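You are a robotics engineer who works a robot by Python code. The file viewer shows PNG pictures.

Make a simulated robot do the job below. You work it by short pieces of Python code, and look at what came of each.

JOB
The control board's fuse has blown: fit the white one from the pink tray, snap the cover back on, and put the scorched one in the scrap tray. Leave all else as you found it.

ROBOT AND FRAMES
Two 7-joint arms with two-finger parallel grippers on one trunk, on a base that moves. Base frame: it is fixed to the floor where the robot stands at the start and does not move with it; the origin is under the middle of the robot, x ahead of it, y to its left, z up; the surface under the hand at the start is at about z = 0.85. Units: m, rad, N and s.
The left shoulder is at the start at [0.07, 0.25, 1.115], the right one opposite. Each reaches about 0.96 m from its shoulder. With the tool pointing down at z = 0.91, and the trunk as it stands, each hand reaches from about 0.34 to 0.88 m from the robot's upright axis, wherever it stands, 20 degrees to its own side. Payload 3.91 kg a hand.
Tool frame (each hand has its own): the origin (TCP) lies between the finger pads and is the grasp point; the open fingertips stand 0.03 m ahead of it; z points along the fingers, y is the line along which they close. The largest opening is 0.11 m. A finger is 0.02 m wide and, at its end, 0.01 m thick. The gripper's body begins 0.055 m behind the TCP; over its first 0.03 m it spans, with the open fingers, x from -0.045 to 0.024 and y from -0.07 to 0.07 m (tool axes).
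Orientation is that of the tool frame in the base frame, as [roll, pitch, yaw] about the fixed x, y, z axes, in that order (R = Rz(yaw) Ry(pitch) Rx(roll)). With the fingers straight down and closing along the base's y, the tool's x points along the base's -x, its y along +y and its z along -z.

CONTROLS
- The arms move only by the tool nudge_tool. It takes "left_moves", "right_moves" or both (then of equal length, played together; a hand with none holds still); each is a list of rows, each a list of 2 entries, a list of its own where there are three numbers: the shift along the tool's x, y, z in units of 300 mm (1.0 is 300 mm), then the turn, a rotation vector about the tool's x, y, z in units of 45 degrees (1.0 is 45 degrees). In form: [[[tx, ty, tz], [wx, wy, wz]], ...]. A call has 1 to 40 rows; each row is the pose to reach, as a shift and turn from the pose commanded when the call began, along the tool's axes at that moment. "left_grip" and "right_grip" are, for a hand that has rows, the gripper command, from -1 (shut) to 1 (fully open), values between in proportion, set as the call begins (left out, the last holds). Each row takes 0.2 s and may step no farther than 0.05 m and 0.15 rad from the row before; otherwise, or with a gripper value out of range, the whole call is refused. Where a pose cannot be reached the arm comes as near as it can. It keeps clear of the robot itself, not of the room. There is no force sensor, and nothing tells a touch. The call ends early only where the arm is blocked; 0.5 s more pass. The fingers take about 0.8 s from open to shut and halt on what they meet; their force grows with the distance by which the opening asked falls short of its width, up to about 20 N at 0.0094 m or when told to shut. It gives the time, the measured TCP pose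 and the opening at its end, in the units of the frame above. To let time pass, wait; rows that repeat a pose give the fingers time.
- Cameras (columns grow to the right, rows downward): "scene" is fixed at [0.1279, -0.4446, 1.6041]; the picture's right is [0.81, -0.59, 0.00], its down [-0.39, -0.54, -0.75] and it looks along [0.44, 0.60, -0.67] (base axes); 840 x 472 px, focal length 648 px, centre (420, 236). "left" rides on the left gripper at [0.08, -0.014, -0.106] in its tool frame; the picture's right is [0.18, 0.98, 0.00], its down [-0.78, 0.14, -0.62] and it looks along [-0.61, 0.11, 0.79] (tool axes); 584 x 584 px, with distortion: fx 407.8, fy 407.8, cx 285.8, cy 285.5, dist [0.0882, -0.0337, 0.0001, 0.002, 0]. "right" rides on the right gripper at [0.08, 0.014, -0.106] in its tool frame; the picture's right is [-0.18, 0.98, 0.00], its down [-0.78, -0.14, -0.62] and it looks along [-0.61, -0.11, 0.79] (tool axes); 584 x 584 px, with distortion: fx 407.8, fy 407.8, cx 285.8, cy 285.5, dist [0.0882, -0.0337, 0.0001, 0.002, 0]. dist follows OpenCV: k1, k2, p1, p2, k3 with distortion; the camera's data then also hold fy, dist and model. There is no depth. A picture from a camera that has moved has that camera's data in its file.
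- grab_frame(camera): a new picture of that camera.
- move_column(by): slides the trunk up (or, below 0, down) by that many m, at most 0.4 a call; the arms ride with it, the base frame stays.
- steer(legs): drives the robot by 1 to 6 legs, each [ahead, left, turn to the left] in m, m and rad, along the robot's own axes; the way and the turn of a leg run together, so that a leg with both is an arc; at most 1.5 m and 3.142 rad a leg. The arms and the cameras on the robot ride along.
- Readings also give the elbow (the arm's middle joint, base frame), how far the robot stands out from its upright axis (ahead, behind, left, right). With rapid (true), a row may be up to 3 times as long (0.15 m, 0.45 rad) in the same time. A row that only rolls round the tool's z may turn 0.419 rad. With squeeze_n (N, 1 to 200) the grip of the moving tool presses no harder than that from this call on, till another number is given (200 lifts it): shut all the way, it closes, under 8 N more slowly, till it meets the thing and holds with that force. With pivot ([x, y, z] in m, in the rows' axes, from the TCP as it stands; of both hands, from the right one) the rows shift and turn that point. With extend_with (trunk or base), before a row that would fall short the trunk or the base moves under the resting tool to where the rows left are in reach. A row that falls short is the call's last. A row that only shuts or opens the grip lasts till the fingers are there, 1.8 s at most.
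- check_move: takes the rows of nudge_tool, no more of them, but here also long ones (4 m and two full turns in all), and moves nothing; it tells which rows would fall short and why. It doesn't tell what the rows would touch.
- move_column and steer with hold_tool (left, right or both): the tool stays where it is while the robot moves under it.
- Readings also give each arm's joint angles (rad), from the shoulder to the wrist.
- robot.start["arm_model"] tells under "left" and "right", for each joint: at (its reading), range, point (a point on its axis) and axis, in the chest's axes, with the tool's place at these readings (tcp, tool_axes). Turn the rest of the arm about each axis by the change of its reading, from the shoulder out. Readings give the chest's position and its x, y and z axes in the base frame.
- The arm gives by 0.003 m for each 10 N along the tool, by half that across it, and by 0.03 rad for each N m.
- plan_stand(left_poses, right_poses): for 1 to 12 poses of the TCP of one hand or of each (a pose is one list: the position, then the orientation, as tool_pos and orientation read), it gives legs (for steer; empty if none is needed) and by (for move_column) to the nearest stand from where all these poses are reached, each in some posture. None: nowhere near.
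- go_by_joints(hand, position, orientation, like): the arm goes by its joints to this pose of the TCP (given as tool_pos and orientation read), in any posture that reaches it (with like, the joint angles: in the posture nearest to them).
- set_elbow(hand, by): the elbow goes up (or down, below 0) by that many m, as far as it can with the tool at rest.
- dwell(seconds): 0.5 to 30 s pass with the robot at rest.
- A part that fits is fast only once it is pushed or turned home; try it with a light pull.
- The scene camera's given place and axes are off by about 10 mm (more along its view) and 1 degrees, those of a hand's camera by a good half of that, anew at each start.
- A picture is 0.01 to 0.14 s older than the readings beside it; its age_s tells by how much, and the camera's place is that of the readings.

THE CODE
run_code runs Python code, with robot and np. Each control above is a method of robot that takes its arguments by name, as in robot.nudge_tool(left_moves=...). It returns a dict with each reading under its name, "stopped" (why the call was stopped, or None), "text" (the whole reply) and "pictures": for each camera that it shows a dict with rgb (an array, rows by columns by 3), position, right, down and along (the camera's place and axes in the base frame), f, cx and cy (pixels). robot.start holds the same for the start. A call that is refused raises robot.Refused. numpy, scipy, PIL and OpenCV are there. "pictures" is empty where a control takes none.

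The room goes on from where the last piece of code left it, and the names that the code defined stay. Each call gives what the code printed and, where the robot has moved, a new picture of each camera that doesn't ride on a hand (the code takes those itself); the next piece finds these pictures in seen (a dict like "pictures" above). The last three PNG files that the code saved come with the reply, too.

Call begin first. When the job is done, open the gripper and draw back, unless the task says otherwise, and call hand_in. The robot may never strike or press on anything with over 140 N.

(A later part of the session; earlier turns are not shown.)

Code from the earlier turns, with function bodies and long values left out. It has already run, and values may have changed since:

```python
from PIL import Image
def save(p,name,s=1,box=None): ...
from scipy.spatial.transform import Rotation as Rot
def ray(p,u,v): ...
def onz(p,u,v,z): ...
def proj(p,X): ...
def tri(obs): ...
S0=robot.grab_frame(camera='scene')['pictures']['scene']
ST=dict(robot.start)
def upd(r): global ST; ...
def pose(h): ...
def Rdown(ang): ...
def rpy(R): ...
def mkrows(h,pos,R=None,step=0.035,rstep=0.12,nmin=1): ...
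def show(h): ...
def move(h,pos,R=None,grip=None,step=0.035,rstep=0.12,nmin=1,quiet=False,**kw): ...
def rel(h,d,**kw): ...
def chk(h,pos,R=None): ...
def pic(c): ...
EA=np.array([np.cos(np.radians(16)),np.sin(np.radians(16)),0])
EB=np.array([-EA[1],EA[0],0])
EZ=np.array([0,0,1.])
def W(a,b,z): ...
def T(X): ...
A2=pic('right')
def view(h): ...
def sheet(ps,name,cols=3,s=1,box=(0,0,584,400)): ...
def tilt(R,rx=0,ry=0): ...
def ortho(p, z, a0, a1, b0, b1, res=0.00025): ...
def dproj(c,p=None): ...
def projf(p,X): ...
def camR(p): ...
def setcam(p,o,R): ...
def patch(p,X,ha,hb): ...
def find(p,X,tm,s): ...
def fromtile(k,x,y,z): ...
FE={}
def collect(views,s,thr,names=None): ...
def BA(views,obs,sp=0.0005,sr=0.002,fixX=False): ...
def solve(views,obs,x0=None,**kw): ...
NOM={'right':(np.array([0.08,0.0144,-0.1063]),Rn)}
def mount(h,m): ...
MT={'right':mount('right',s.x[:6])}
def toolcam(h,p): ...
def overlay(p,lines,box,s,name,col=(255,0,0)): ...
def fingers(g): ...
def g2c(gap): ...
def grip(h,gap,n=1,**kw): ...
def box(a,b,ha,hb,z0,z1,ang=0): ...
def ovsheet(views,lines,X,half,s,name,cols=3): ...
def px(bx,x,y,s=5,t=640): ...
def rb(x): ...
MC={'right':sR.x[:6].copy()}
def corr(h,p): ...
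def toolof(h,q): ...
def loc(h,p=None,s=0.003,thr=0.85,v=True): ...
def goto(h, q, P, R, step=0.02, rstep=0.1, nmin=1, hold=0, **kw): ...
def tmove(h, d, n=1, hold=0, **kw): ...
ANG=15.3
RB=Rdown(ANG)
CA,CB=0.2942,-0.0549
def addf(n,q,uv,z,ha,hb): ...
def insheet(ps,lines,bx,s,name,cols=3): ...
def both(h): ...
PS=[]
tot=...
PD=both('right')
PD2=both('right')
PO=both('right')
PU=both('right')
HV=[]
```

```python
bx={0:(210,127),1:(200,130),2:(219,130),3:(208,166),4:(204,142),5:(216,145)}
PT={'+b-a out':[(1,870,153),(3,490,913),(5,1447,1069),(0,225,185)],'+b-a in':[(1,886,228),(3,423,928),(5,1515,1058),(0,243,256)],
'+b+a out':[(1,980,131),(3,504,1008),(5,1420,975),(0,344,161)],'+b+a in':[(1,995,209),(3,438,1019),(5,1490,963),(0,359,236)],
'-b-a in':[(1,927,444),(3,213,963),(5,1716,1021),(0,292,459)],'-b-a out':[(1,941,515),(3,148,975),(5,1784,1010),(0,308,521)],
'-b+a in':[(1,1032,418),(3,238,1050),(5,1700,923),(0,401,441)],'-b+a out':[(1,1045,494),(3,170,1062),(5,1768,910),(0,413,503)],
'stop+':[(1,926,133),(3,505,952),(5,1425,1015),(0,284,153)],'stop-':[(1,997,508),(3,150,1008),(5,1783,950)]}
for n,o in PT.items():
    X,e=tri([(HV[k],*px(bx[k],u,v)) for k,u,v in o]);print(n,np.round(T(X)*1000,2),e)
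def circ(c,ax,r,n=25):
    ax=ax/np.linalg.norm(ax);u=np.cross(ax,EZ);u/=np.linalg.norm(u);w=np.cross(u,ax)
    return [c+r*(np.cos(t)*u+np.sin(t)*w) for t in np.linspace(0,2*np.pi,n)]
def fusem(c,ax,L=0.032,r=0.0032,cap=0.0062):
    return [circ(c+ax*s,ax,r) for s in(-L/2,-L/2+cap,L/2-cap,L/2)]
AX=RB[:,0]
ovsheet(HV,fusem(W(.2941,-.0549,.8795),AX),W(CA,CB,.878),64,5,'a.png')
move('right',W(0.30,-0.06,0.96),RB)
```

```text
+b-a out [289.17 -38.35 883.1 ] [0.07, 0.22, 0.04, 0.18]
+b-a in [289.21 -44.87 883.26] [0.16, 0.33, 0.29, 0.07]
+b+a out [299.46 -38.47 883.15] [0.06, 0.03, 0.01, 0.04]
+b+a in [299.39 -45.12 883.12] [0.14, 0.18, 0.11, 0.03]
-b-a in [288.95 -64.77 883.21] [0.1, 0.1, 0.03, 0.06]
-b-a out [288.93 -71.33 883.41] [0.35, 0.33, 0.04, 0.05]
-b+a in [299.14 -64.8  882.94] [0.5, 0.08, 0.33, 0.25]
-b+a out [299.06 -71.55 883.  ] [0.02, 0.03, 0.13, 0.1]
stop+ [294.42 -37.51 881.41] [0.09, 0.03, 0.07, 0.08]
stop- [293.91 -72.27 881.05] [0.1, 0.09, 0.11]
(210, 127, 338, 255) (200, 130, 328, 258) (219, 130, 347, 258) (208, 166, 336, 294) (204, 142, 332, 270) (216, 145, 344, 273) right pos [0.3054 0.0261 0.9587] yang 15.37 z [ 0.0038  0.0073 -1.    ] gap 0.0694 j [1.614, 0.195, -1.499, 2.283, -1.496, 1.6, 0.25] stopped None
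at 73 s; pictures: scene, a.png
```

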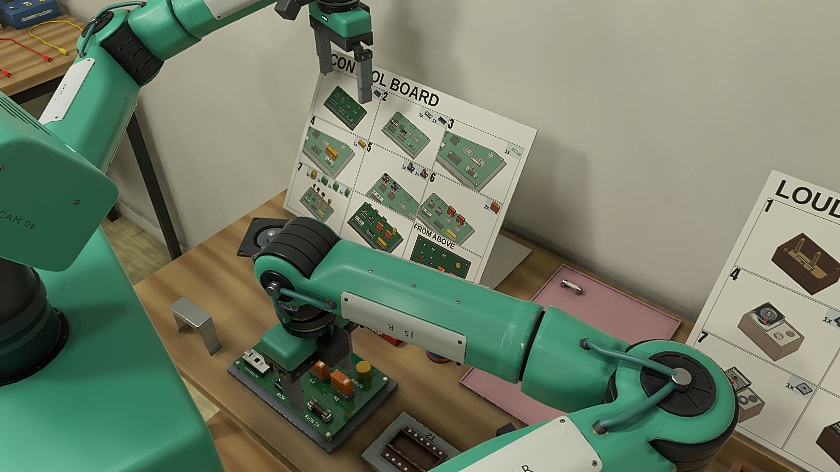

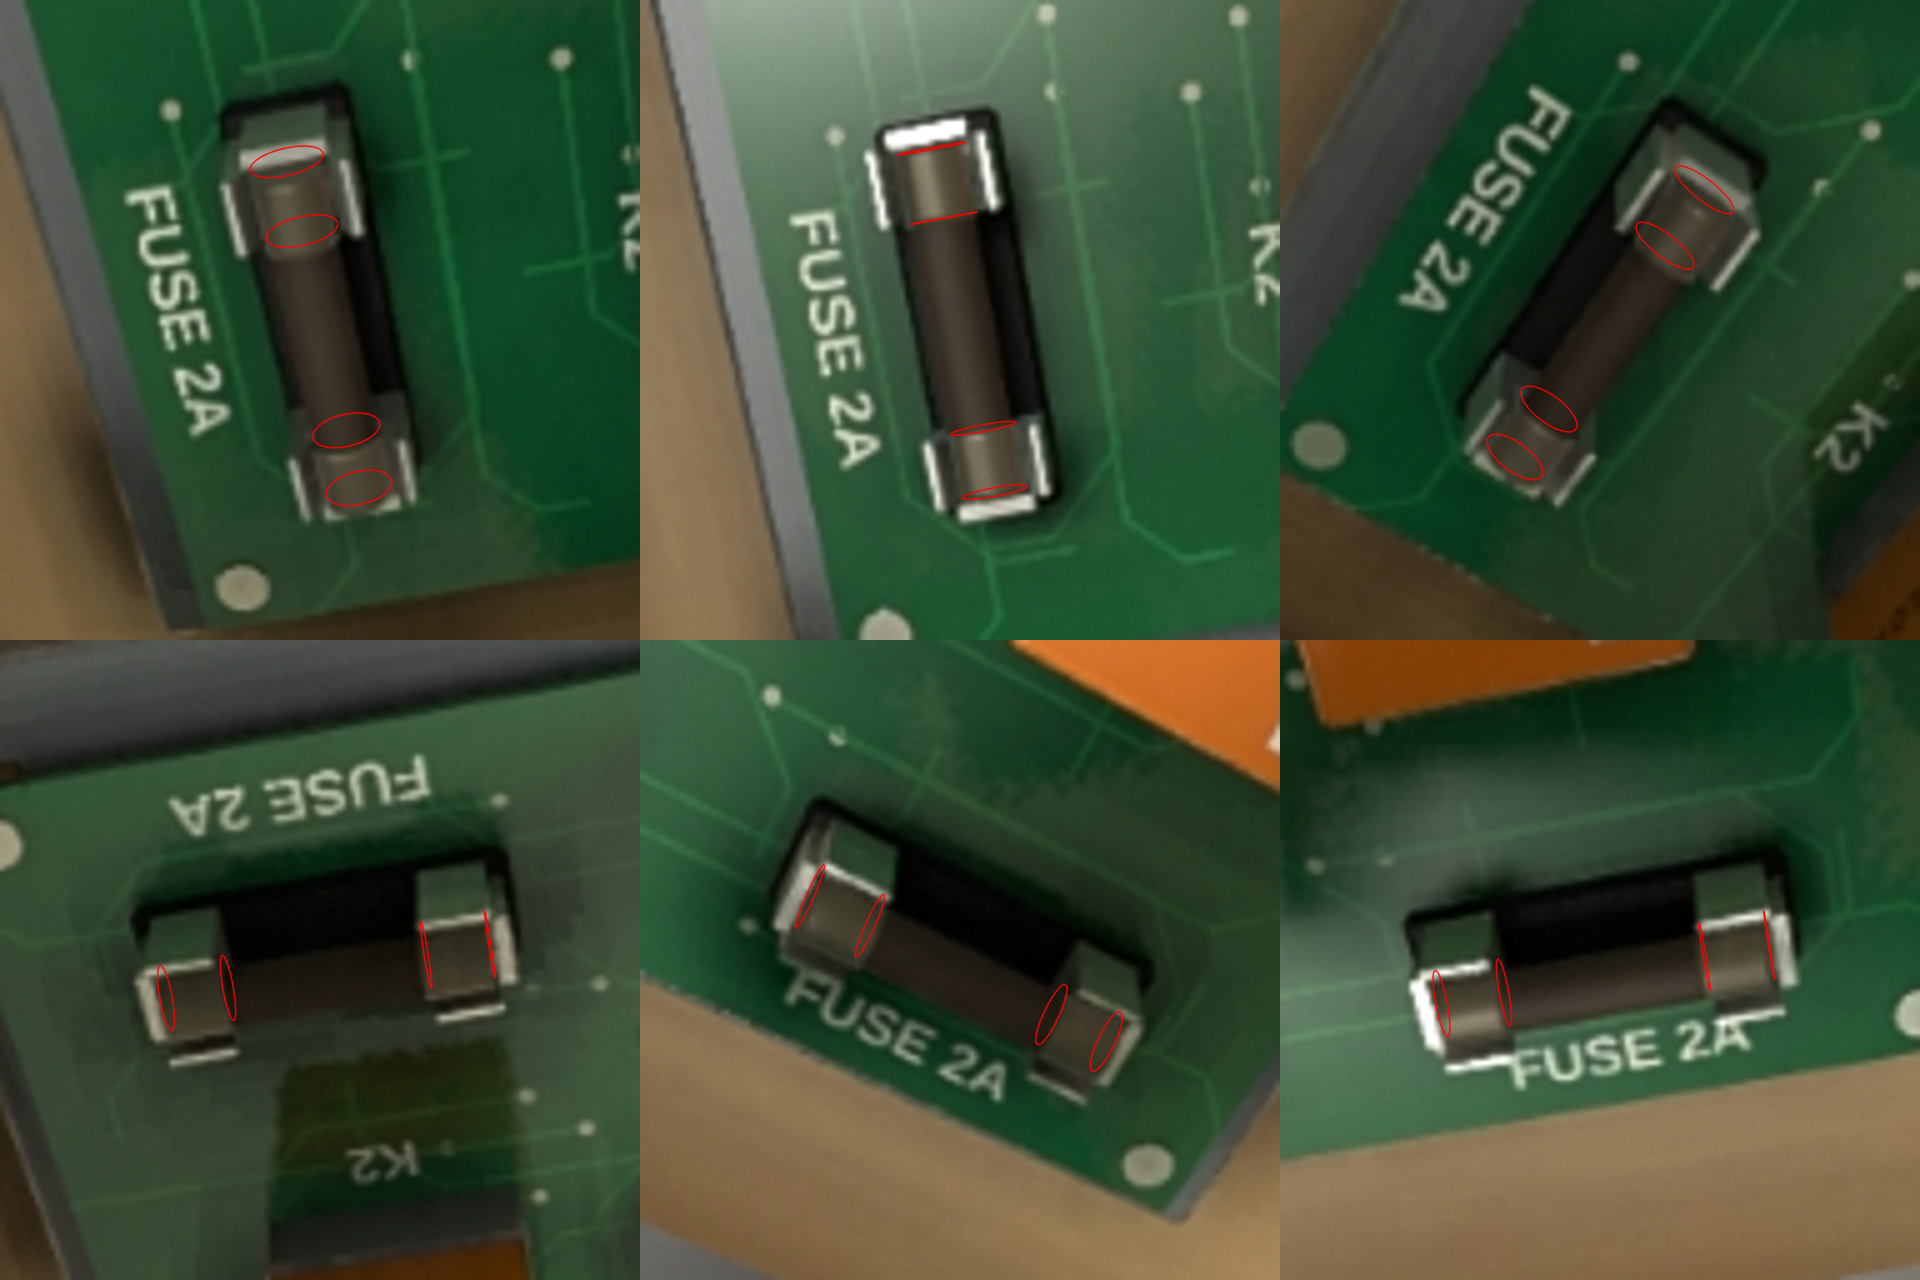

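```python
for nm,(u,v,z) in dict(p2top=(773,170,1.112),p2bot=(668,392,0.85),p2mid=(720,277,.98),p1top=(537,129,1.112),wood=(648,417,0.87),wood2=(682,320,0.87)).items(): print(nm,T(onz(S0,u,v,z)))
Sx=seen['scene']
save(Sx,'b.png',3,(560,150,840,472))
grip('right',0.11);F110=view('right')
grip('right',0.07);F70=view('right')
grip('right',0.03);F30=view('right')
def cr(p,X,h=20,s=12):
    q=toolcam('right',p);c=projf(q,np.array(X))[0];b=(int(c[0])-h,int(c[1])-h,int(c[0])+h,int(c[1])+h);print(b,end=' ')
    return overlay(q,fingers(p['gap']),b,s,None)
rows=[np.hstack([cr(p,[.01,-p['gap']/2,.03]),cr(p,[-.01,-p['gap']/2,.03]),cr(p,[.01,p['gap']/2,.03]),cr(p,[-.01,p['gap']/2,.03])]) for p in(A2,F70,PU)]
Image.fromarray(np.vstack(rows)).save('a.png')
```

```text
p2top [ 0.8141 -0.4023  1.112 ]
p2bot [ 0.6216 -0.4097  0.85  ]
p2mid [ 0.7345 -0.4023  0.98  ]
p1top [ 0.7116 -0.1139  1.112 ]
wood [ 0.5523 -0.4057  0.87  ]
wood2 [ 0.7397 -0.378   0.87  ]
gap 0.1098 None
gap 0.0697 None
gap 0.0301 None
Traceback (most recent call last):
  File "code25", line 11, in <module>
    rows=[np.hstack([cr(p,[.01,-p['gap']/2,.03]),cr(p,[-.01,-p['gap']/2,.03]),cr(p,[.01,p['gap']/2,.03]),cr(p,[-.01,p['gap']/2,.03])]) for p in(A2,F70,PU)]
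                                ~^^^^^^^
KeyError: 'gap'
at 76 s; pictures: scene, b.png
```

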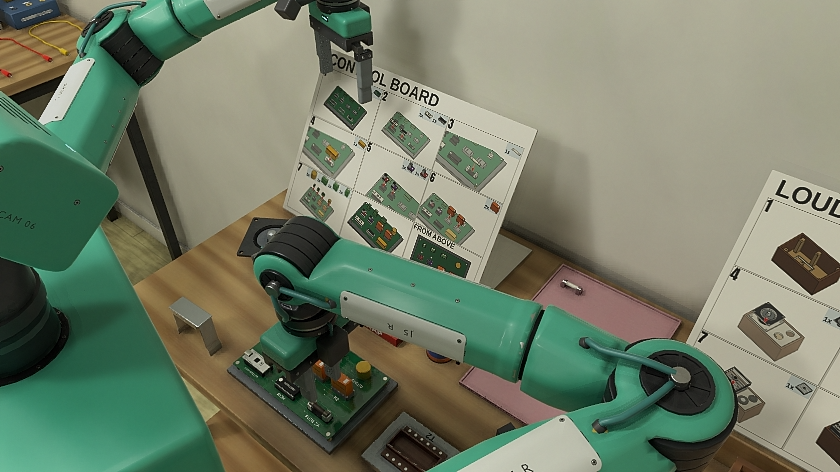

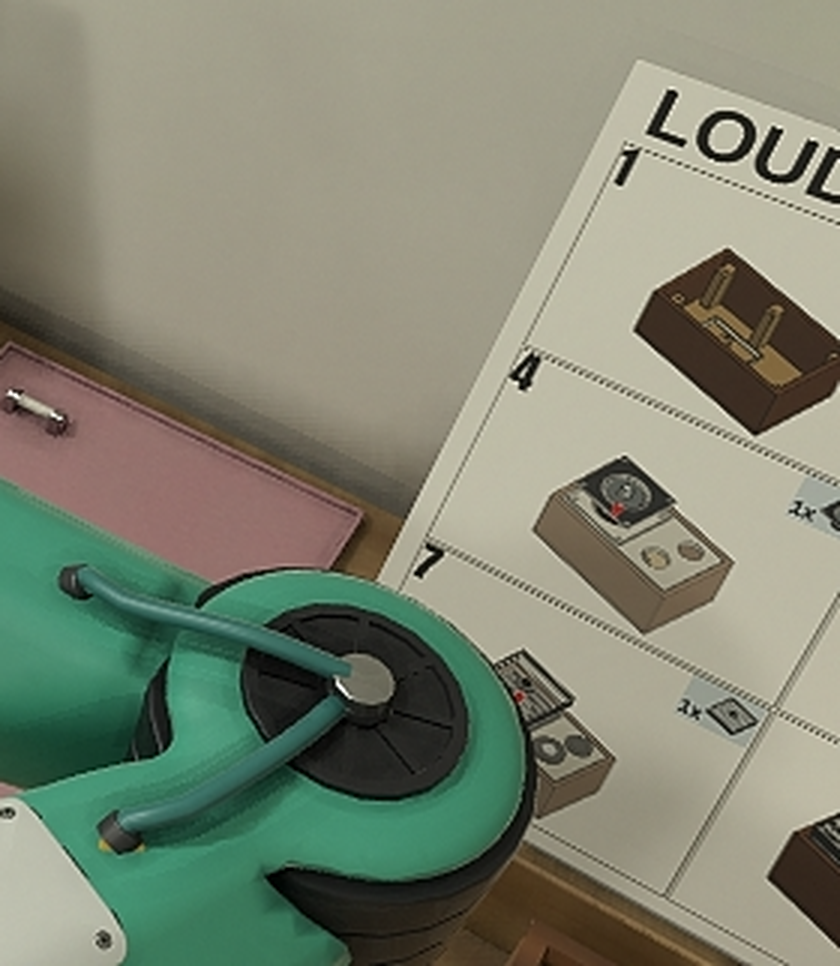

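```python
A2['gap']=0.1101
rows=[np.hstack([cr(p,[.01,-p['gap']/2,.03]),cr(p,[-.01,-p['gap']/2,.03]),cr(p,[.01,p['gap']/2,.03]),cr(p,[-.01,p['gap']/2,.03])]) for p in(A2,F70,PU)]
Image.fromarray(np.vstack(rows)).save('a.png')
move('right',W(0.30,-0.06,1.0),RB)
move('right',W(0.45,-0.27,1.04),RB)
```

```text
(115, 221, 155, 261) (135, 260, 175, 300) (394, 173, 434, 213) (393, 218, 433, 258) (164, 213, 204, 253) (180, 253, 220, 293) (339, 183, 379, 223) (343, 227, 383, 267) (214, 205, 254, 245) (227, 245, 267, 285) (285, 192, 325, 232) (292, 235, 332, 275) right pos [0.3053 0.0258 1.0006] yang 15.25 z [ 0.0026 -0.0034 -1.    ] gap 0.0301 j [1.679, 0.192, -1.426, 2.262, -1.386, 1.634, 0.244] stopped None
right pos [ 0.505  -0.1349  1.0377] yang 15.42 z [-0.0015  0.0037 -1.    ] gap 0.0301 j [1.66, 0.672, -1.375, 1.974, -1.408, 1.766, -0.513] stopped None
at 79 s; pictures: scene, a.png
```

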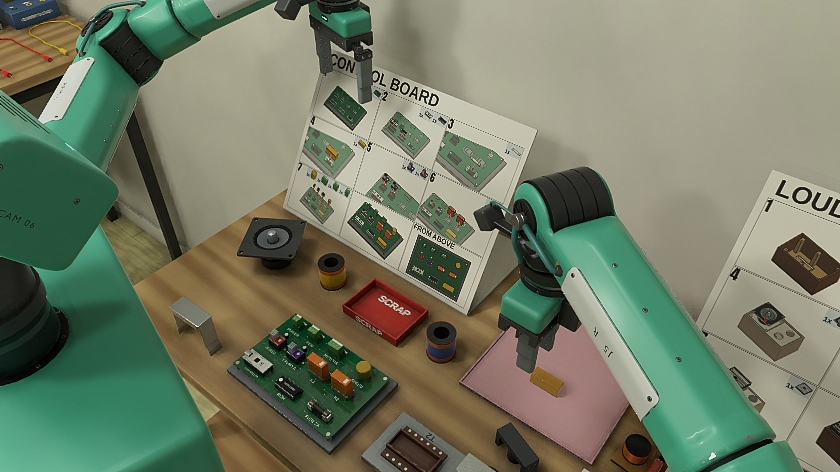

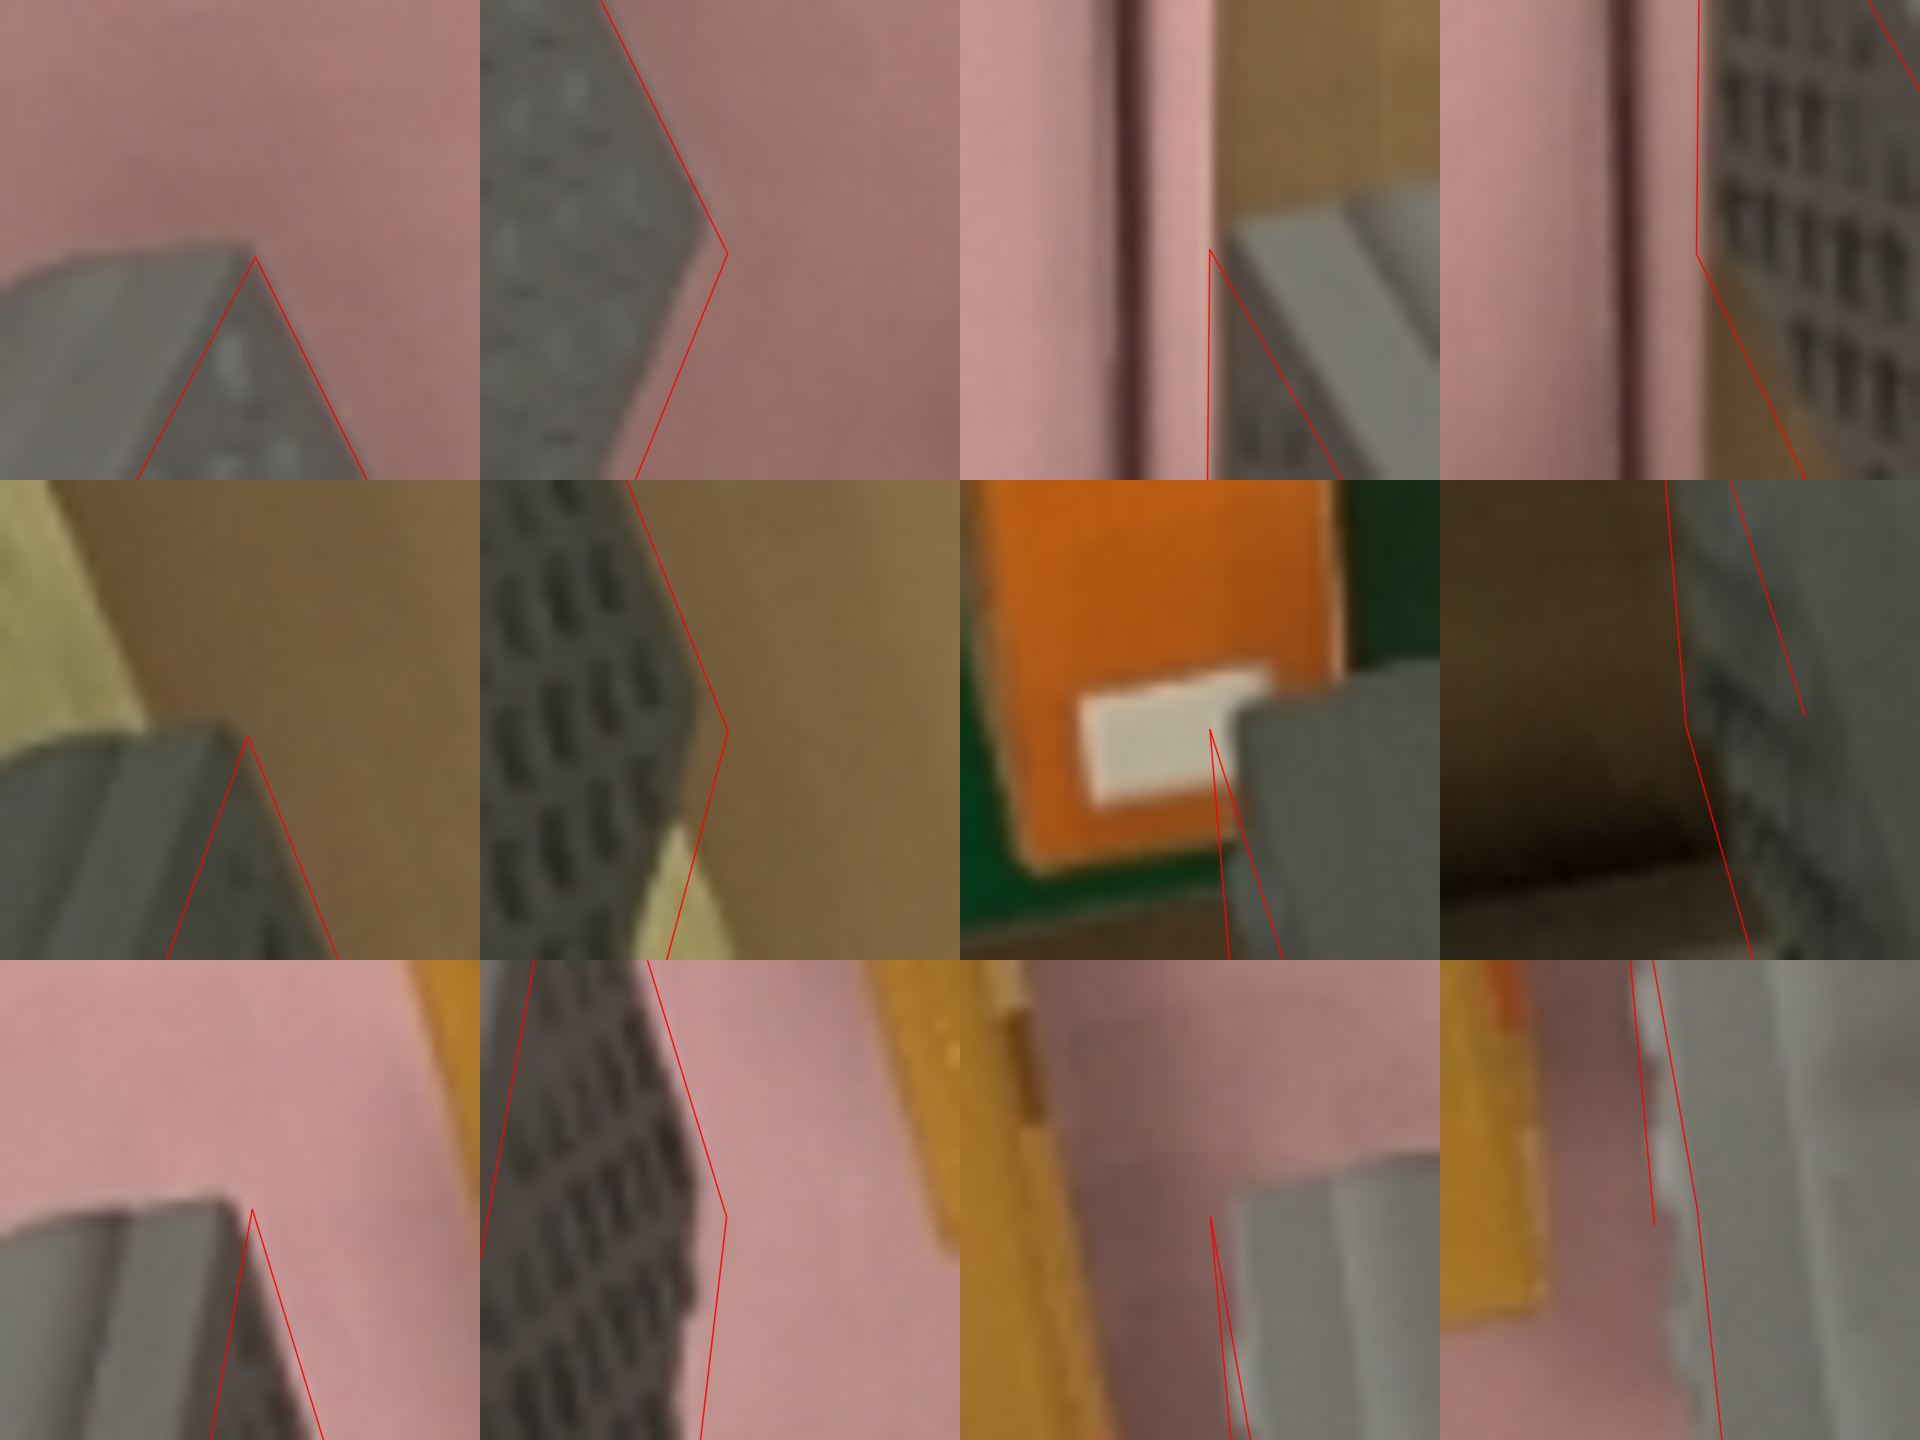

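```python
def ftri(h,L,sg):
    o=[]
    for p,b,u,v in L:
        q=toolcam(h,p);q['position']=q['position']-np.array([0,sg*p['gap']/2,0]);o.append((q,*px(b,u,v,12,480)))
    X,e=tri(o);return np.round(X*1000,2),e
print(ftri('right',[(A2,(115,221),243,242),(F70,(164,213),229,724),(PU,(214,205),229,1196)],-1))
print(ftri('right',[(A2,(135,260),710,228),(F70,(180,253),701,706),(PU,(227,245),697,1190)],-1))
print(ftri('right',[(A2,(394,173),1224,222),(F70,(339,183),1231,707),(PU,(285,192),1231,1194)],1))
RL=Rdown(ANG+180)
show('left')
chk('left',W(0.40,0.12,1.08),Rdown(150))
chk('left',W(0.30,-0.05,0.95),RL)
r=chk('left',W(0.294,-0.04,0.905),tilt(RL,0,35))
print(r.keys())
```

```text
(array([ 9.75, -1.01, 31.56]), [0.03, 0.06, 0.02])
(array([-10.1 ,  -1.27,  32.02]), [0.06, 0.09, 0.06])
(array([10.06,  0.78, 31.19]), [0.11, 0.1, 0.05])
left pos [0.5725 0.3923 1.1311] yang 90.09 z [-0.001  -0.0016 -1.    ] gap 0.1101 j [1.765, 1.021, -1.3, 1.637, 1.71, -1.995, 0.66] stopped None
every row is in reach
every row is in reach
left hand would fall short: row 11, 12, 13 (row 11: joint 4 at its end (1 is at the shoulder); short by 0.027 m and 0.105 rad; the last pose is in reach with the trunk moved by 0.15 m; with extend_with the robot looks for a place from which the rows are in reach)
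dict_keys(['stopped', 'text', 'left hand would fall short', 'pictures'])
at 79 s; pictures: scene
```

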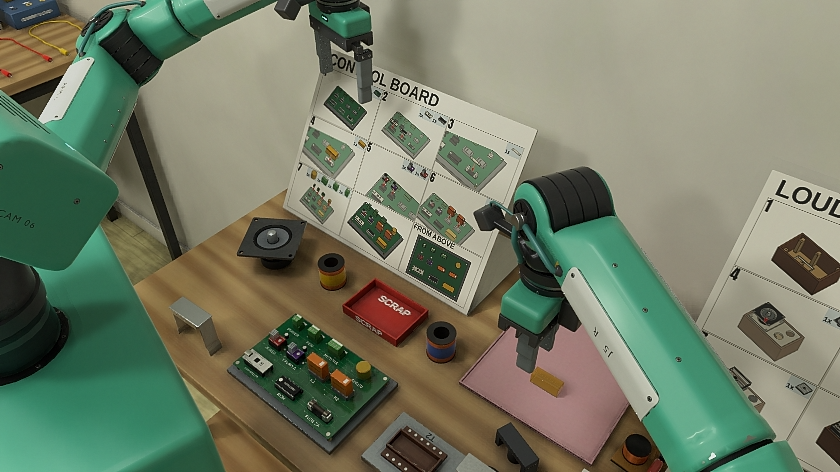

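```python
r=upd(robot.move_column(by=0.15));print(r['text'])
chk('left',W(0.40,0.12,1.1),Rdown(150))
chk('left',W(0.294,-0.04,0.905),tilt(RL,0,35))
chk('right',W(0.294,-0.07,0.905),tilt(RB,0,35))
chk('right',W(0.715,-0.215,0.885),tilt(RB,0,35))
```

```text
clock: 81.5
left_tool_pos: [0.5736, 0.3917, 1.2806]
left_orientation: [-3.14, -0.001, -3.14]
left_finger_gap: 0.1101
left_joint angles: [1.752, 1.023, -1.29, 1.641, 1.707, -1.995, 0.661]
left_elbow: [0.2906, 0.5796, 1.318]
right_tool_pos: [0.5054, -0.1351, 1.1874]
right_orientation: [3.14, -0.003, 1.838]
right_finger_gap: 0.0301
right_joint angles: [1.653, 0.672, -1.375, 1.977, -1.414, 1.765, -0.51]
right_elbow: [0.3926, -0.4847, 1.3038]
trunk travel left (down, up): [-0.706, 0.234]
robot x, y, heading: [0.0006, -0.0025, 0.0]
stands out: [0.631, 0.29, 0.661, 0.557]
chest position: [0.0049, 0.001, 1.2713]
chest axes: [[1.0, 0.0, -0.004], [0.0, 1.0, -0.0008], [0.004, 0.0008, 1.0]]
every row is in reach
every row is in reach
every row is in reach
every row is in reach
at 82 s; pictures: scene
```

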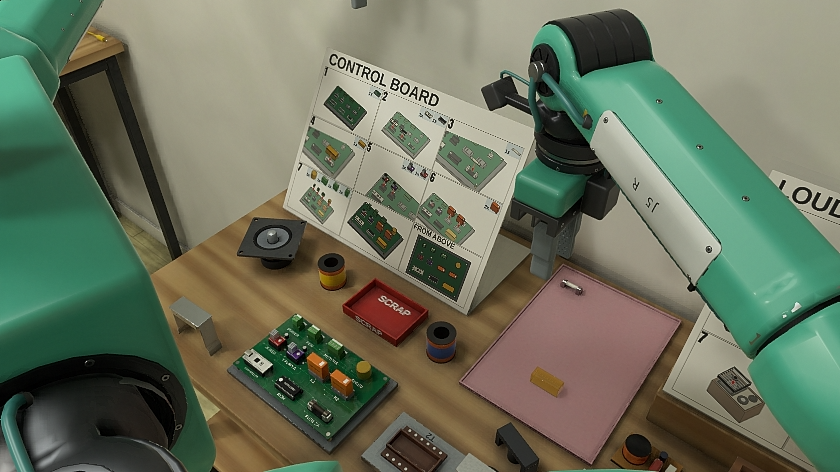

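```python
move('left',W(0.42,0.16,1.2),Rdown(140))
move('left',W(0.31,-0.02,1.03),RL)
VL=[]
for (a,b,z,R) in [(0.31,-0.03,0.96,RL),(0.32,-0.04,0.955,Rdown(150)),(0.31,-0.04,0.955,Rdown(105))]:
    move('left',W(a,b,z),R);VL.append(view('left'))
sheet(VL,'a.png');print(ST['left_elbow'])
```

```text
left pos [0.3563 0.2694 1.2026] yang 139.65 z [ 0.0032  0.0013 -1.    ] gap 0.1101 j [1.854, 1.178, -1.438, 2.429, 1.939, -1.744, 2.157] stopped None
left pos [0.3228 0.1299 1.0842] yang 177.87 z [-0.0047 -0.0028 -1.    ] gap 0.1101 j [2.604, 0.145, -2.559, 2.515, 2.066, -0.454, 3.025] stopped None
left pos [0.3218 0.1249 1.0826] yang 178.39 z [-0.0055  0.0032 -1.    ] gap 0.1101 j [2.604, 0.131, -2.559, 2.512, 2.079, -0.447, 3.03] stopped None
left pos [0.3203 0.1148 1.0683] yang 174.44 z [-0.0129  0.0073 -0.9999] gap 0.1101 j [2.569, 0.059, -2.553, 2.494, 2.053, -0.4, 3.018] stopped None
left pos [0.308  0.0486 0.9536] yang 104.93 z [-0.0037 -0.0016 -1.    ] gap 0.1101 j [2.056, -0.023, -2.409, 2.354, 1.335, -0.644, 2.538] stopped None
[0.4301, 0.2292, 1.442]
at 92 s; pictures: scene, a.png
```

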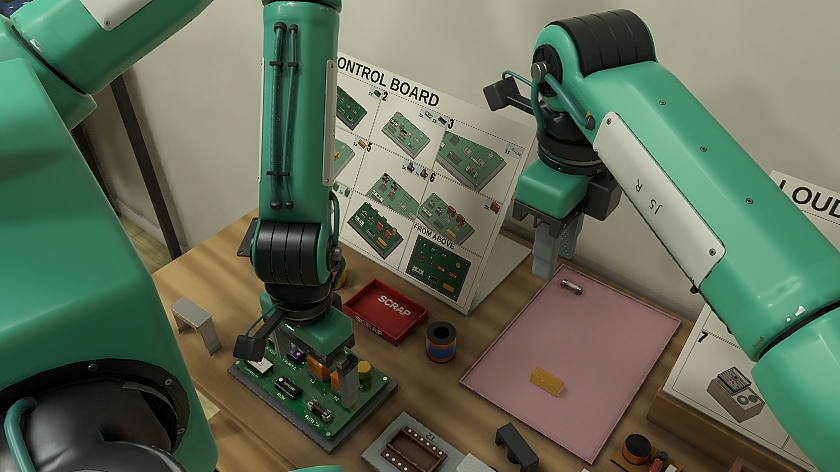

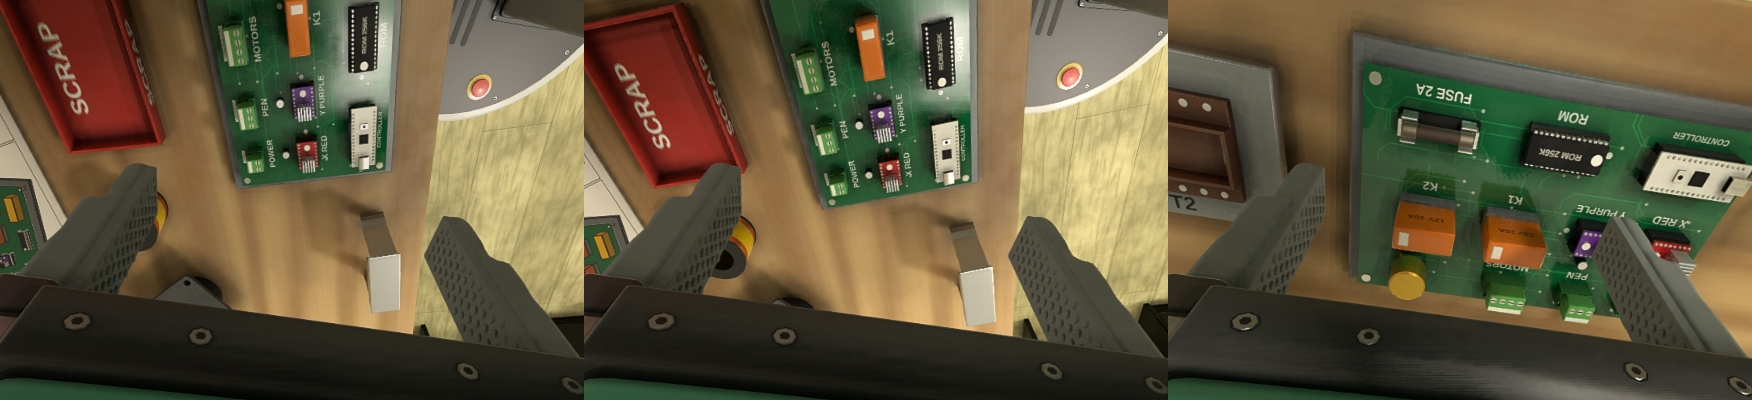

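```python
_move=move
def move(h,pos,R=None,**kw):
    r=_move(h,pos,R,**kw)
    e=np.linalg.norm(pose(h)[0]-np.array(pos))
    if e>0.008: print(r['text']);raise RuntimeError('fell short by %.3f'%e)
    return r
move('right',W(0.50,-0.34,1.19),RB)
VL=VL[2:]
for (a,b,z,R) in [(0.31,-0.05,0.955,Rdown(60)),(0.31,-0.05,0.95,RB),(0.31,-0.05,0.955,Rdown(-30)),(0.31,-0.05,0.965,tilt(RB,15,0)),(0.30,-0.075,0.95,tilt(RB,0,18)),(0.30,-0.095,0.94,tilt(RB,0,35))]:
    move('left',W(a,b,z),R);VL.append(view('left'))
sheet(VL[1:],'a.png');print(ST['left_elbow'])
```

```text
right pos [ 0.5742 -0.1874  1.1907] yang 15.42 z [-0.0036 -0.0041 -1.    ] gap 0.0301 j [1.648, 0.709, -1.377, 1.78, -1.464, 1.799, -0.75] stopped None
left pos [0.3124 0.0364 0.9547] yang 59.60 z [ 0.0032 -0.0025 -1.    ] gap 0.1101 j [2.005, 0.019, -2.353, 2.33, 1.365, -0.724, 1.695] stopped None
left pos [0.313  0.0368 0.9498] yang 15.65 z [ 0.0003  0.0011 -1.    ] gap 0.1101 j [2.0, 0.005, -2.367, 2.323, 1.353, -0.712, 0.937] stopped None
left pos [0.3116 0.0386 0.9557] yang -30.30 z [-0.0016  0.0044 -1.    ] gap 0.1101 j [2.04, -0.016, -2.375, 2.334, 1.375, -0.677, 0.141] stopped None
left pos [0.311  0.0373 0.9649] yang 15.49 z [-0.2465 -0.0716 -0.9665] gap 0.1101 j [1.929, 0.194, -2.302, 2.257, 1.745, -0.702, 0.457] stopped None
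left pos [0.3097 0.0097 0.9493] yang 15.26 z [-0.0813  0.296  -0.9517] gap 0.1101 j [1.958, -0.155, -2.274, 2.124, 1.82, -0.962, 0.658] stopped None
left pos [ 0.3157 -0.0072  0.9409] yang 15.36 z [-0.1543  0.5576 -0.8156] gap 0.1101 j [1.754, -0.201, -2.185, 1.892, 1.953, -1.395, 0.567] stopped None
[0.4553, 0.1545, 1.3307]
at 104 s; pictures: scene, a.png
```

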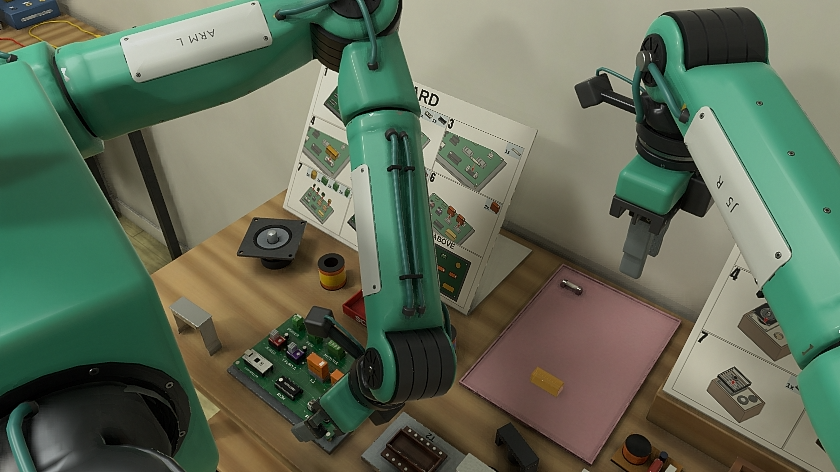

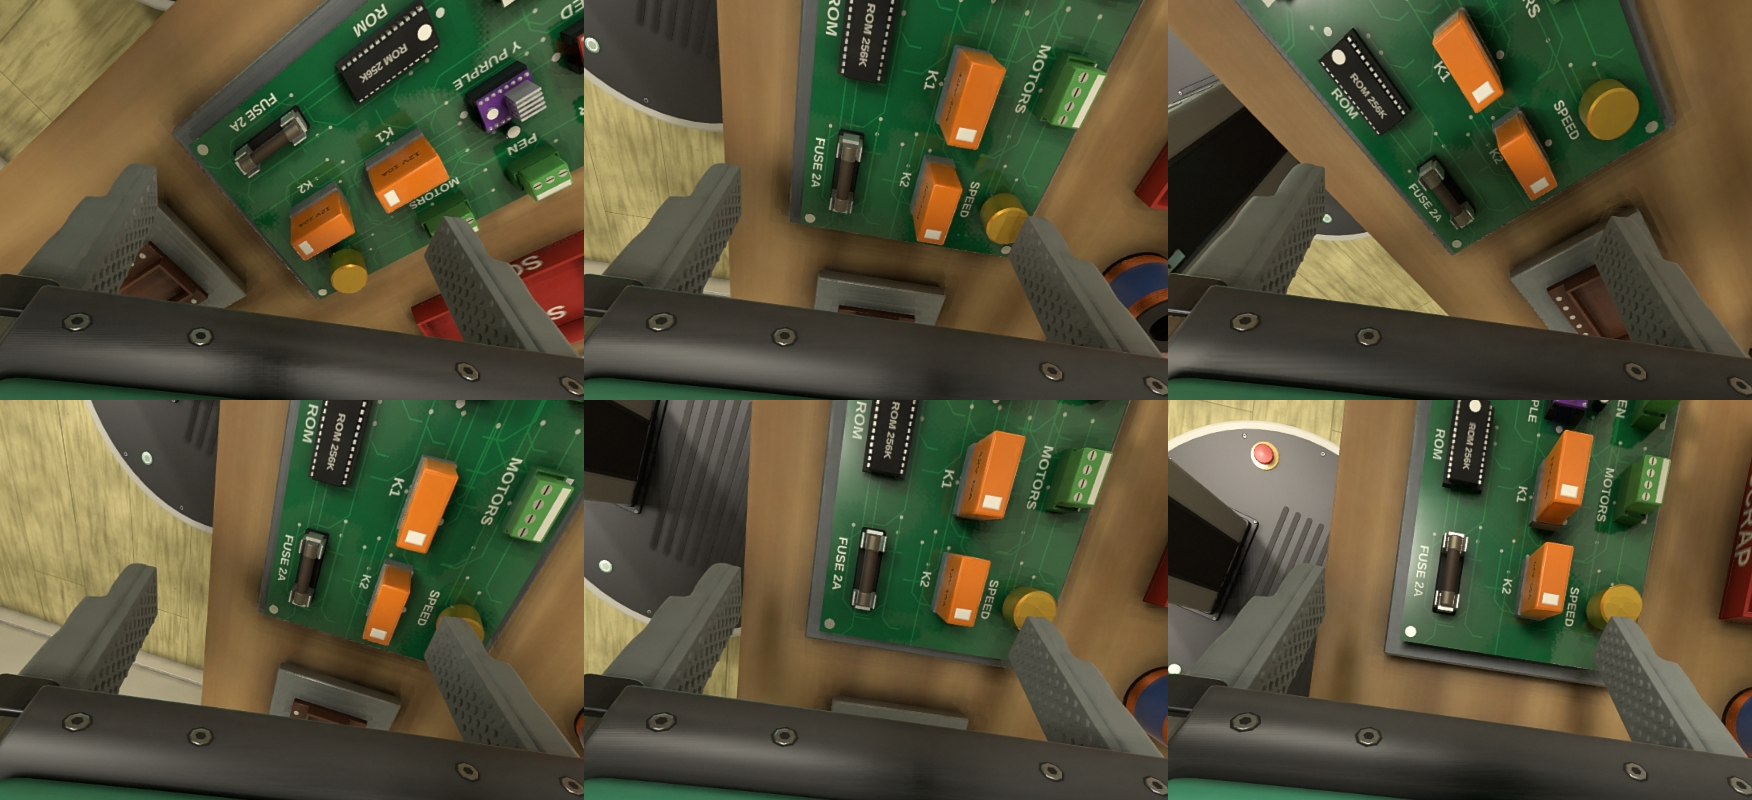

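```python
obsL=collect(VL,0.016,0.85,[n for n in FE if not n.startswith('via')])
sL,nl,XL,VLc,e=solve(VL,obsL,fixX=True)
print(len(obsL),sL.x[:6]*1000,np.median(e),[(o[0],o[1],round(v,1)) for o,v in zip(obsL,e) if v>1])
print(sL.x[6:6+6*len(VL)].reshape(-1,6)*1000)
RnL=Rot.from_matrix([p['tR'].T@camR(p) for p in VL]).mean().as_matrix()
print(np.mean([p['tR'].T@(p['position']-p['tp']) for p in VL],0),RnL.T)
Fy=np.diag([1,-1,1.]);NOM['left']=(Fy@NOM['right'][0],Fy@NOM['right'][1]@np.diag([-1,1,1.]))
MC['left']=sL.x[:6].copy();MT['left']=mount('left',MC['left']);print(MT['left'])
LF=[VL[-1]]
for g in (0.07,0.025):
    grip('left',g);LF.append(view('left'))
def cr(p,X,h=20,s=12,hand='left'):
    q=toolcam(hand,p);c=projf(q,np.array(X))[0];b=(int(c[0])-h,int(c[1])-h,int(c[0])+h,int(c[1])+h);print(b[:2],end=' ')
    return overlay(q,fingers(p['gap']),b,s,None)
rows=[np.hstack([cr(p,[.01,-p['gap']/2,.03]),cr(p,[.01,p['gap']/2,.03]),cr(p,[-.01,p['gap']/2,.03])]) for p in LF]
Image.fromarray(np.vstack(rows)).save('a.png')
```

```text
81 [ -4.0625   6.2791  -4.84   -10.0398   0.0404  -1.8955] 0.09145536192768428 []
[[ 0.1669 -0.1534 -0.4674  0.1697  0.1987 -1.1996]
 [ 0.1006 -0.5086 -0.2279 -0.7182 -0.636   1.0653]
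 [-0.4364  1.1776 -0.4297  1.0983  1.0387 -0.4502]
 [ 0.8912  1.0475 -0.153  -0.2926 -0.1143  0.4949]
 [ 1.0992  0.2675  0.7053  0.0197 -1.0934  0.297 ]
 [-0.3756 -0.7848 -0.6733 -0.6621  1.1036  0.5532]
 [ 0.4713 -1.4418 -0.0872  0.3048 -0.5753 -0.6791]]
[ 0.0799 -0.0158 -0.1067] [[ 0.1779  0.9841  0.0005]
 [-0.7752  0.1404 -0.6159]
 [-0.6061  0.1092  0.7878]]
(array([ 0.0773, -0.0181, -0.114 ]), array([[ 0.18  , -0.7694, -0.6129],
       [ 0.9837,  0.141 ,  0.112 ],
       [ 0.0002, -0.623 ,  0.7822]]))
gap 0.07 None
gap 0.0248 None
(132, 146) (418, 195) (398, 236) (188, 156) (369, 187) (352, 229) (248, 167) (312, 177) (300, 221)
at 105 s; pictures: scene, a.png
```

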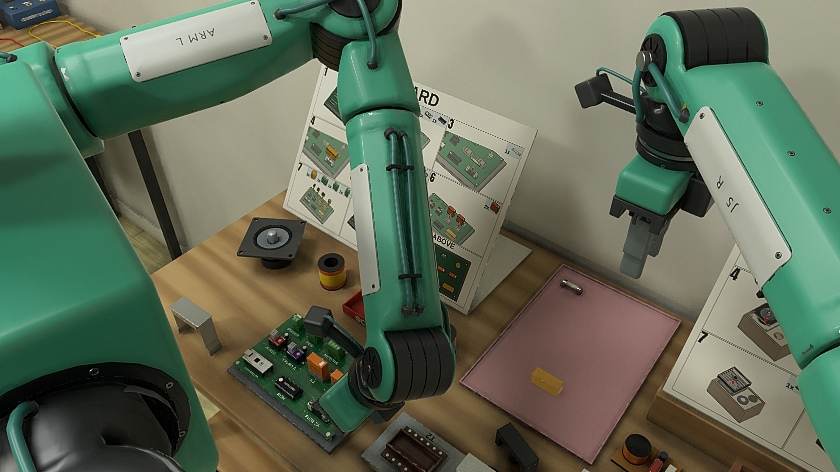

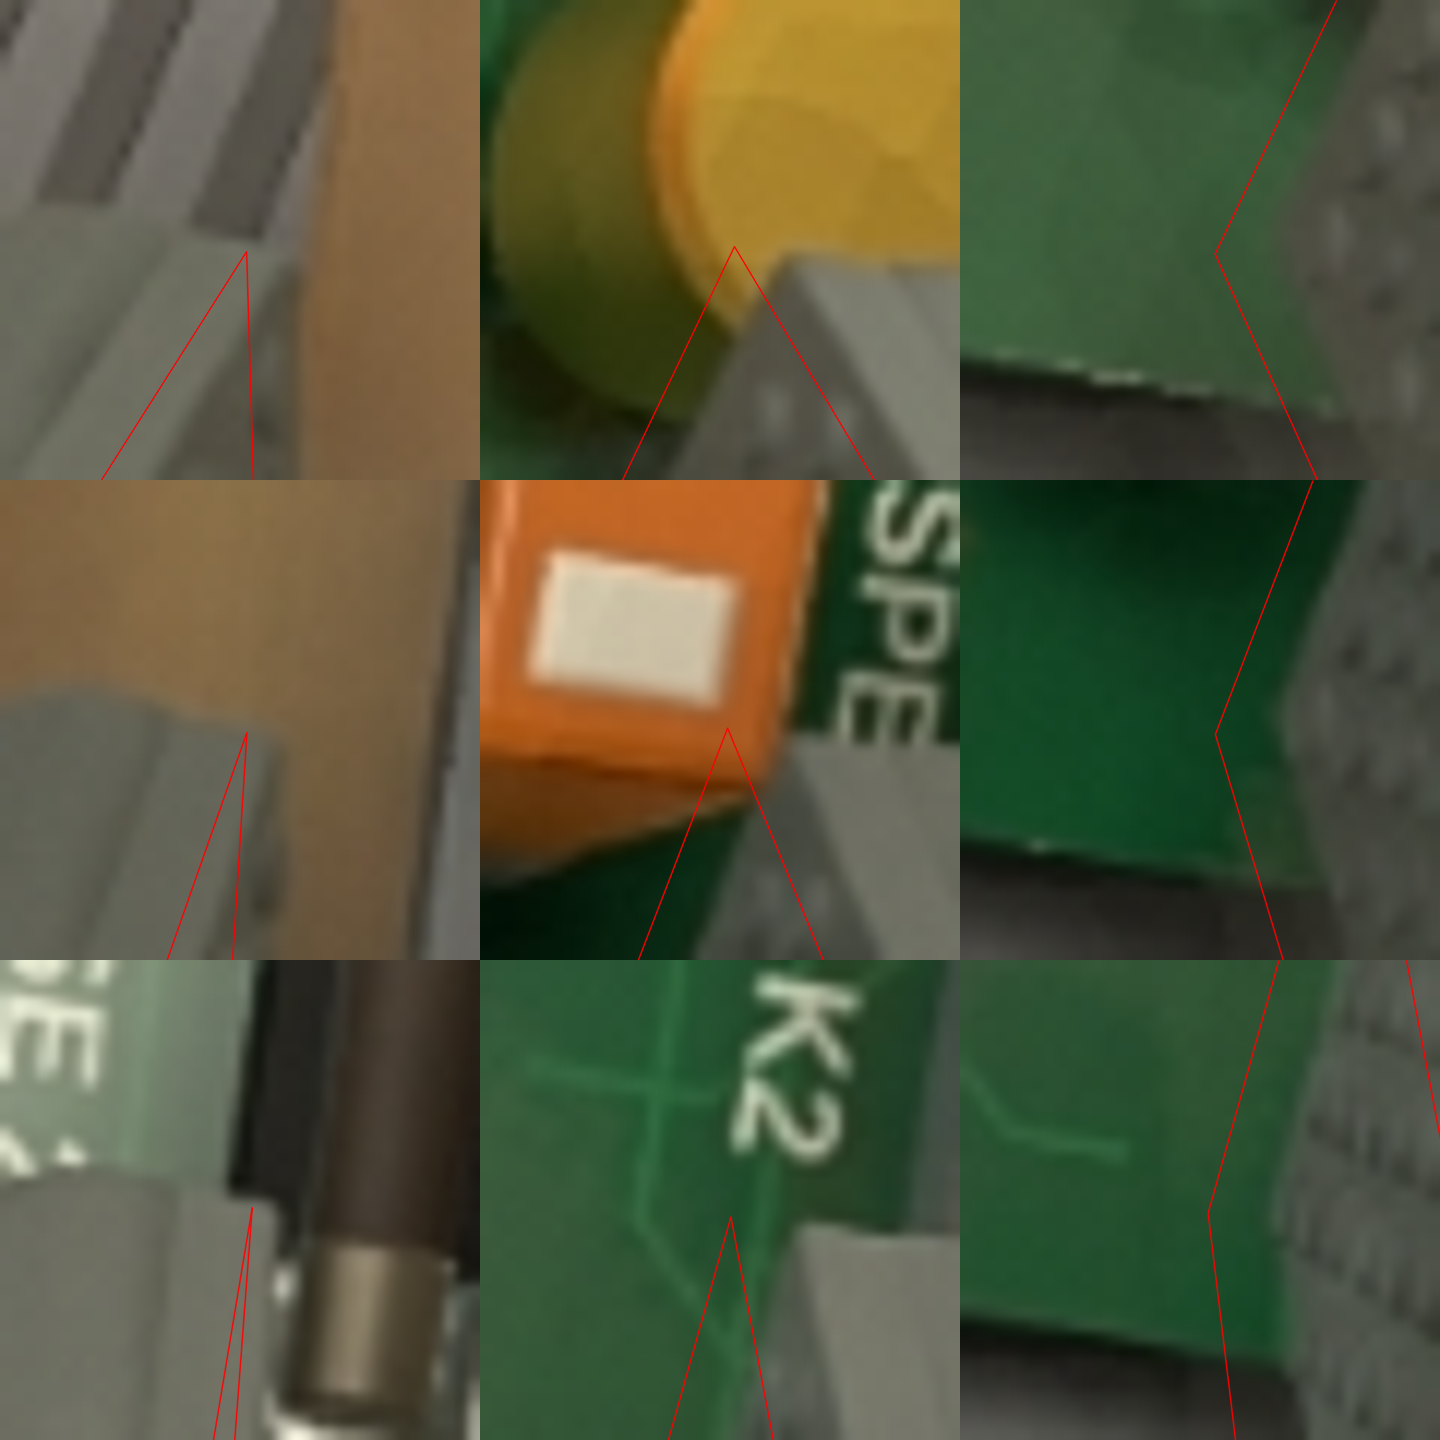

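```python
c1=ftri('left',[(LF[0],(132,146),295,254),(LF[1],(188,156),284,736),(LF[2],(248,167),277,1206)],-1)
c2=ftri('left',[(LF[0],(418,195),786,253),(LF[1],(369,187),791,733),(LF[2],(312,177),799,1222)],1)
c3=ftri('left',[(LF[0],(398,236),1274,238),(LF[1],(352,229),1279,722),(LF[2],(300,221),1273,1206)],1)
print(c1,c2,c3)
print(ftri('left',[(LF[0],(132,146),295,254),(LF[1],(188,156),284,736),(LF[2],(248,167),277,1206)],-1))
grip('left',0.018)
```

```text
(array([ 9.11,  0.88, 32.24]), [0.04, 0.06, 0.02]) (array([ 9.39,  2.61, 31.6 ]), [0.1, 0.09, 0.07]) (array([-9.83,  2.41, 31.12]), [0.13, 0.05, 0.15])
(array([ 9.11,  0.88, 32.24]), [0.04, 0.06, 0.02])
gap 0.0181 None
at 106 s; pictures: scene
```

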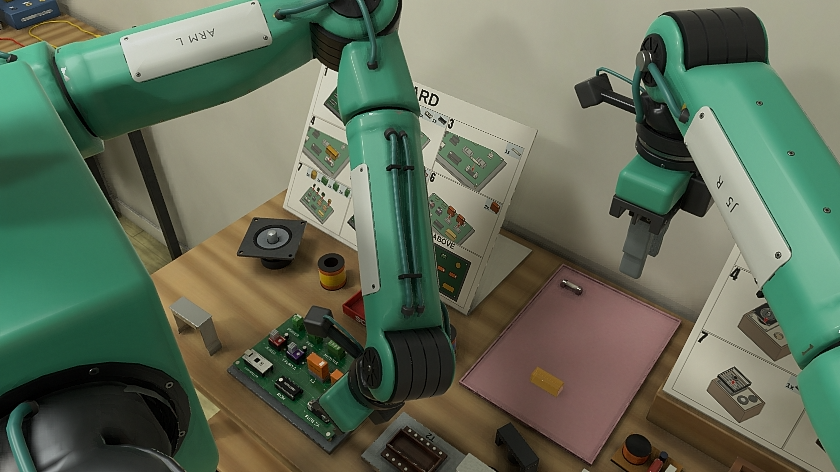

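```python
MT['left']=(MT['left'][0]+np.array([0.0003,-0.0017,0]),MT['left'][1])
def onb(p,u,v,b):
    o,d=ray(p,u,v);return o+d*(b-o@EB)/(d@EB)
def ona(p,u,v,a):
    o,d=ray(p,u,v);return o+d*(a-o@EA)/(d@EA)
print('base top',T(onb(HV[0],*px(bx[0],283,108),-0.0368)),T(ona(HV[3],*px(bx[3],450,866),0.2897)),T(ona(HV[5],*px(bx[5],1730,867),0.2986)))
TH=35;RT=tilt(RB,0,TH)
FC=W(0.29415,-0.0549,0.8797)
CORNER=np.array([-0.010,0,0.0316])
def graspP(F,R,d=0.004,off=-0.0028):
    ax=R[:,0]-R[2,0]*EZ;ax/=np.linalg.norm(ax)
    return F+ax*off-d*EZ-R@CORNER
PG=graspP(FC,RT);print(T(PG))
def fing(q,g):
    return [[q['P']+q['R']@np.array(v) for v in [[.01,sg*g/2,0.01],[.01,sg*g/2,.0316],[-.01,sg*g/2,.0316],[-.01,sg*g/2,0.01]]] for sg in(-1,1)]
def cerr(q,P,R): 
    e=T(q['P']+q['R']@CORNER-(P+R@CORNER))*1000;print('corner err a,b,z mm',np.round(e,2),'rot mrad',np.round(T(Rot.from_matrix(q['R']@R.T).as_rotvec())*1000,1));return e
q=loc('left')
goto('left',q,PG+0.015*EZ,RT);q=loc('left');cerr(q,PG,RT)
goto('left',q,PG+0.012*EZ,RT);q=loc('left');cerr(q,PG,RT)
overlay(q,fusem(FC,AX),(160,100,420,360),3.5,'a.png');
```

```text
base top [ 0.2943 -0.0368  0.8727] [ 0.2897 -0.0416  0.8713] [ 0.2986 -0.0684  0.8715]
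[ 0.294  -0.0676  0.9073]
left tool(a,b,z) [301.16 -96.15 940.13] yang 15.37 ztilt(a,b) mrad [  5.7 576. ] n 16 med 0.09 max 0.17 corr [-0.  -1.8 -0.6  0.3  1.  -0.6] gap 0.0181
left tool(a,b,z) [294.07 -67.93 922.45] yang 15.38 ztilt(a,b) mrad [  7.1 575.5] n 14 med 0.10 max 0.20 corr [ 0.5 -0.  -0.  -0.1  1.2  0.4] gap 0.0181
corner err a,b,z mm [ 0.1  -0.22 15.15] rot mrad [ 2.3 -1.1  1.3]
left tool(a,b,z) [294.58 -66.72 920.12] yang 15.36 ztilt(a,b) mrad [  4.4 567.5] n 14 med 0.10 max 0.17 corr [ 0.2 -0.  -0.2 -0.8  0.4  0.1] gap 0.0181
corner err a,b,z mm [ 0.5   0.68 12.73] rot mrad [-7.3  2.4  1.1]
at 108 s; pictures: scene, a.png
```

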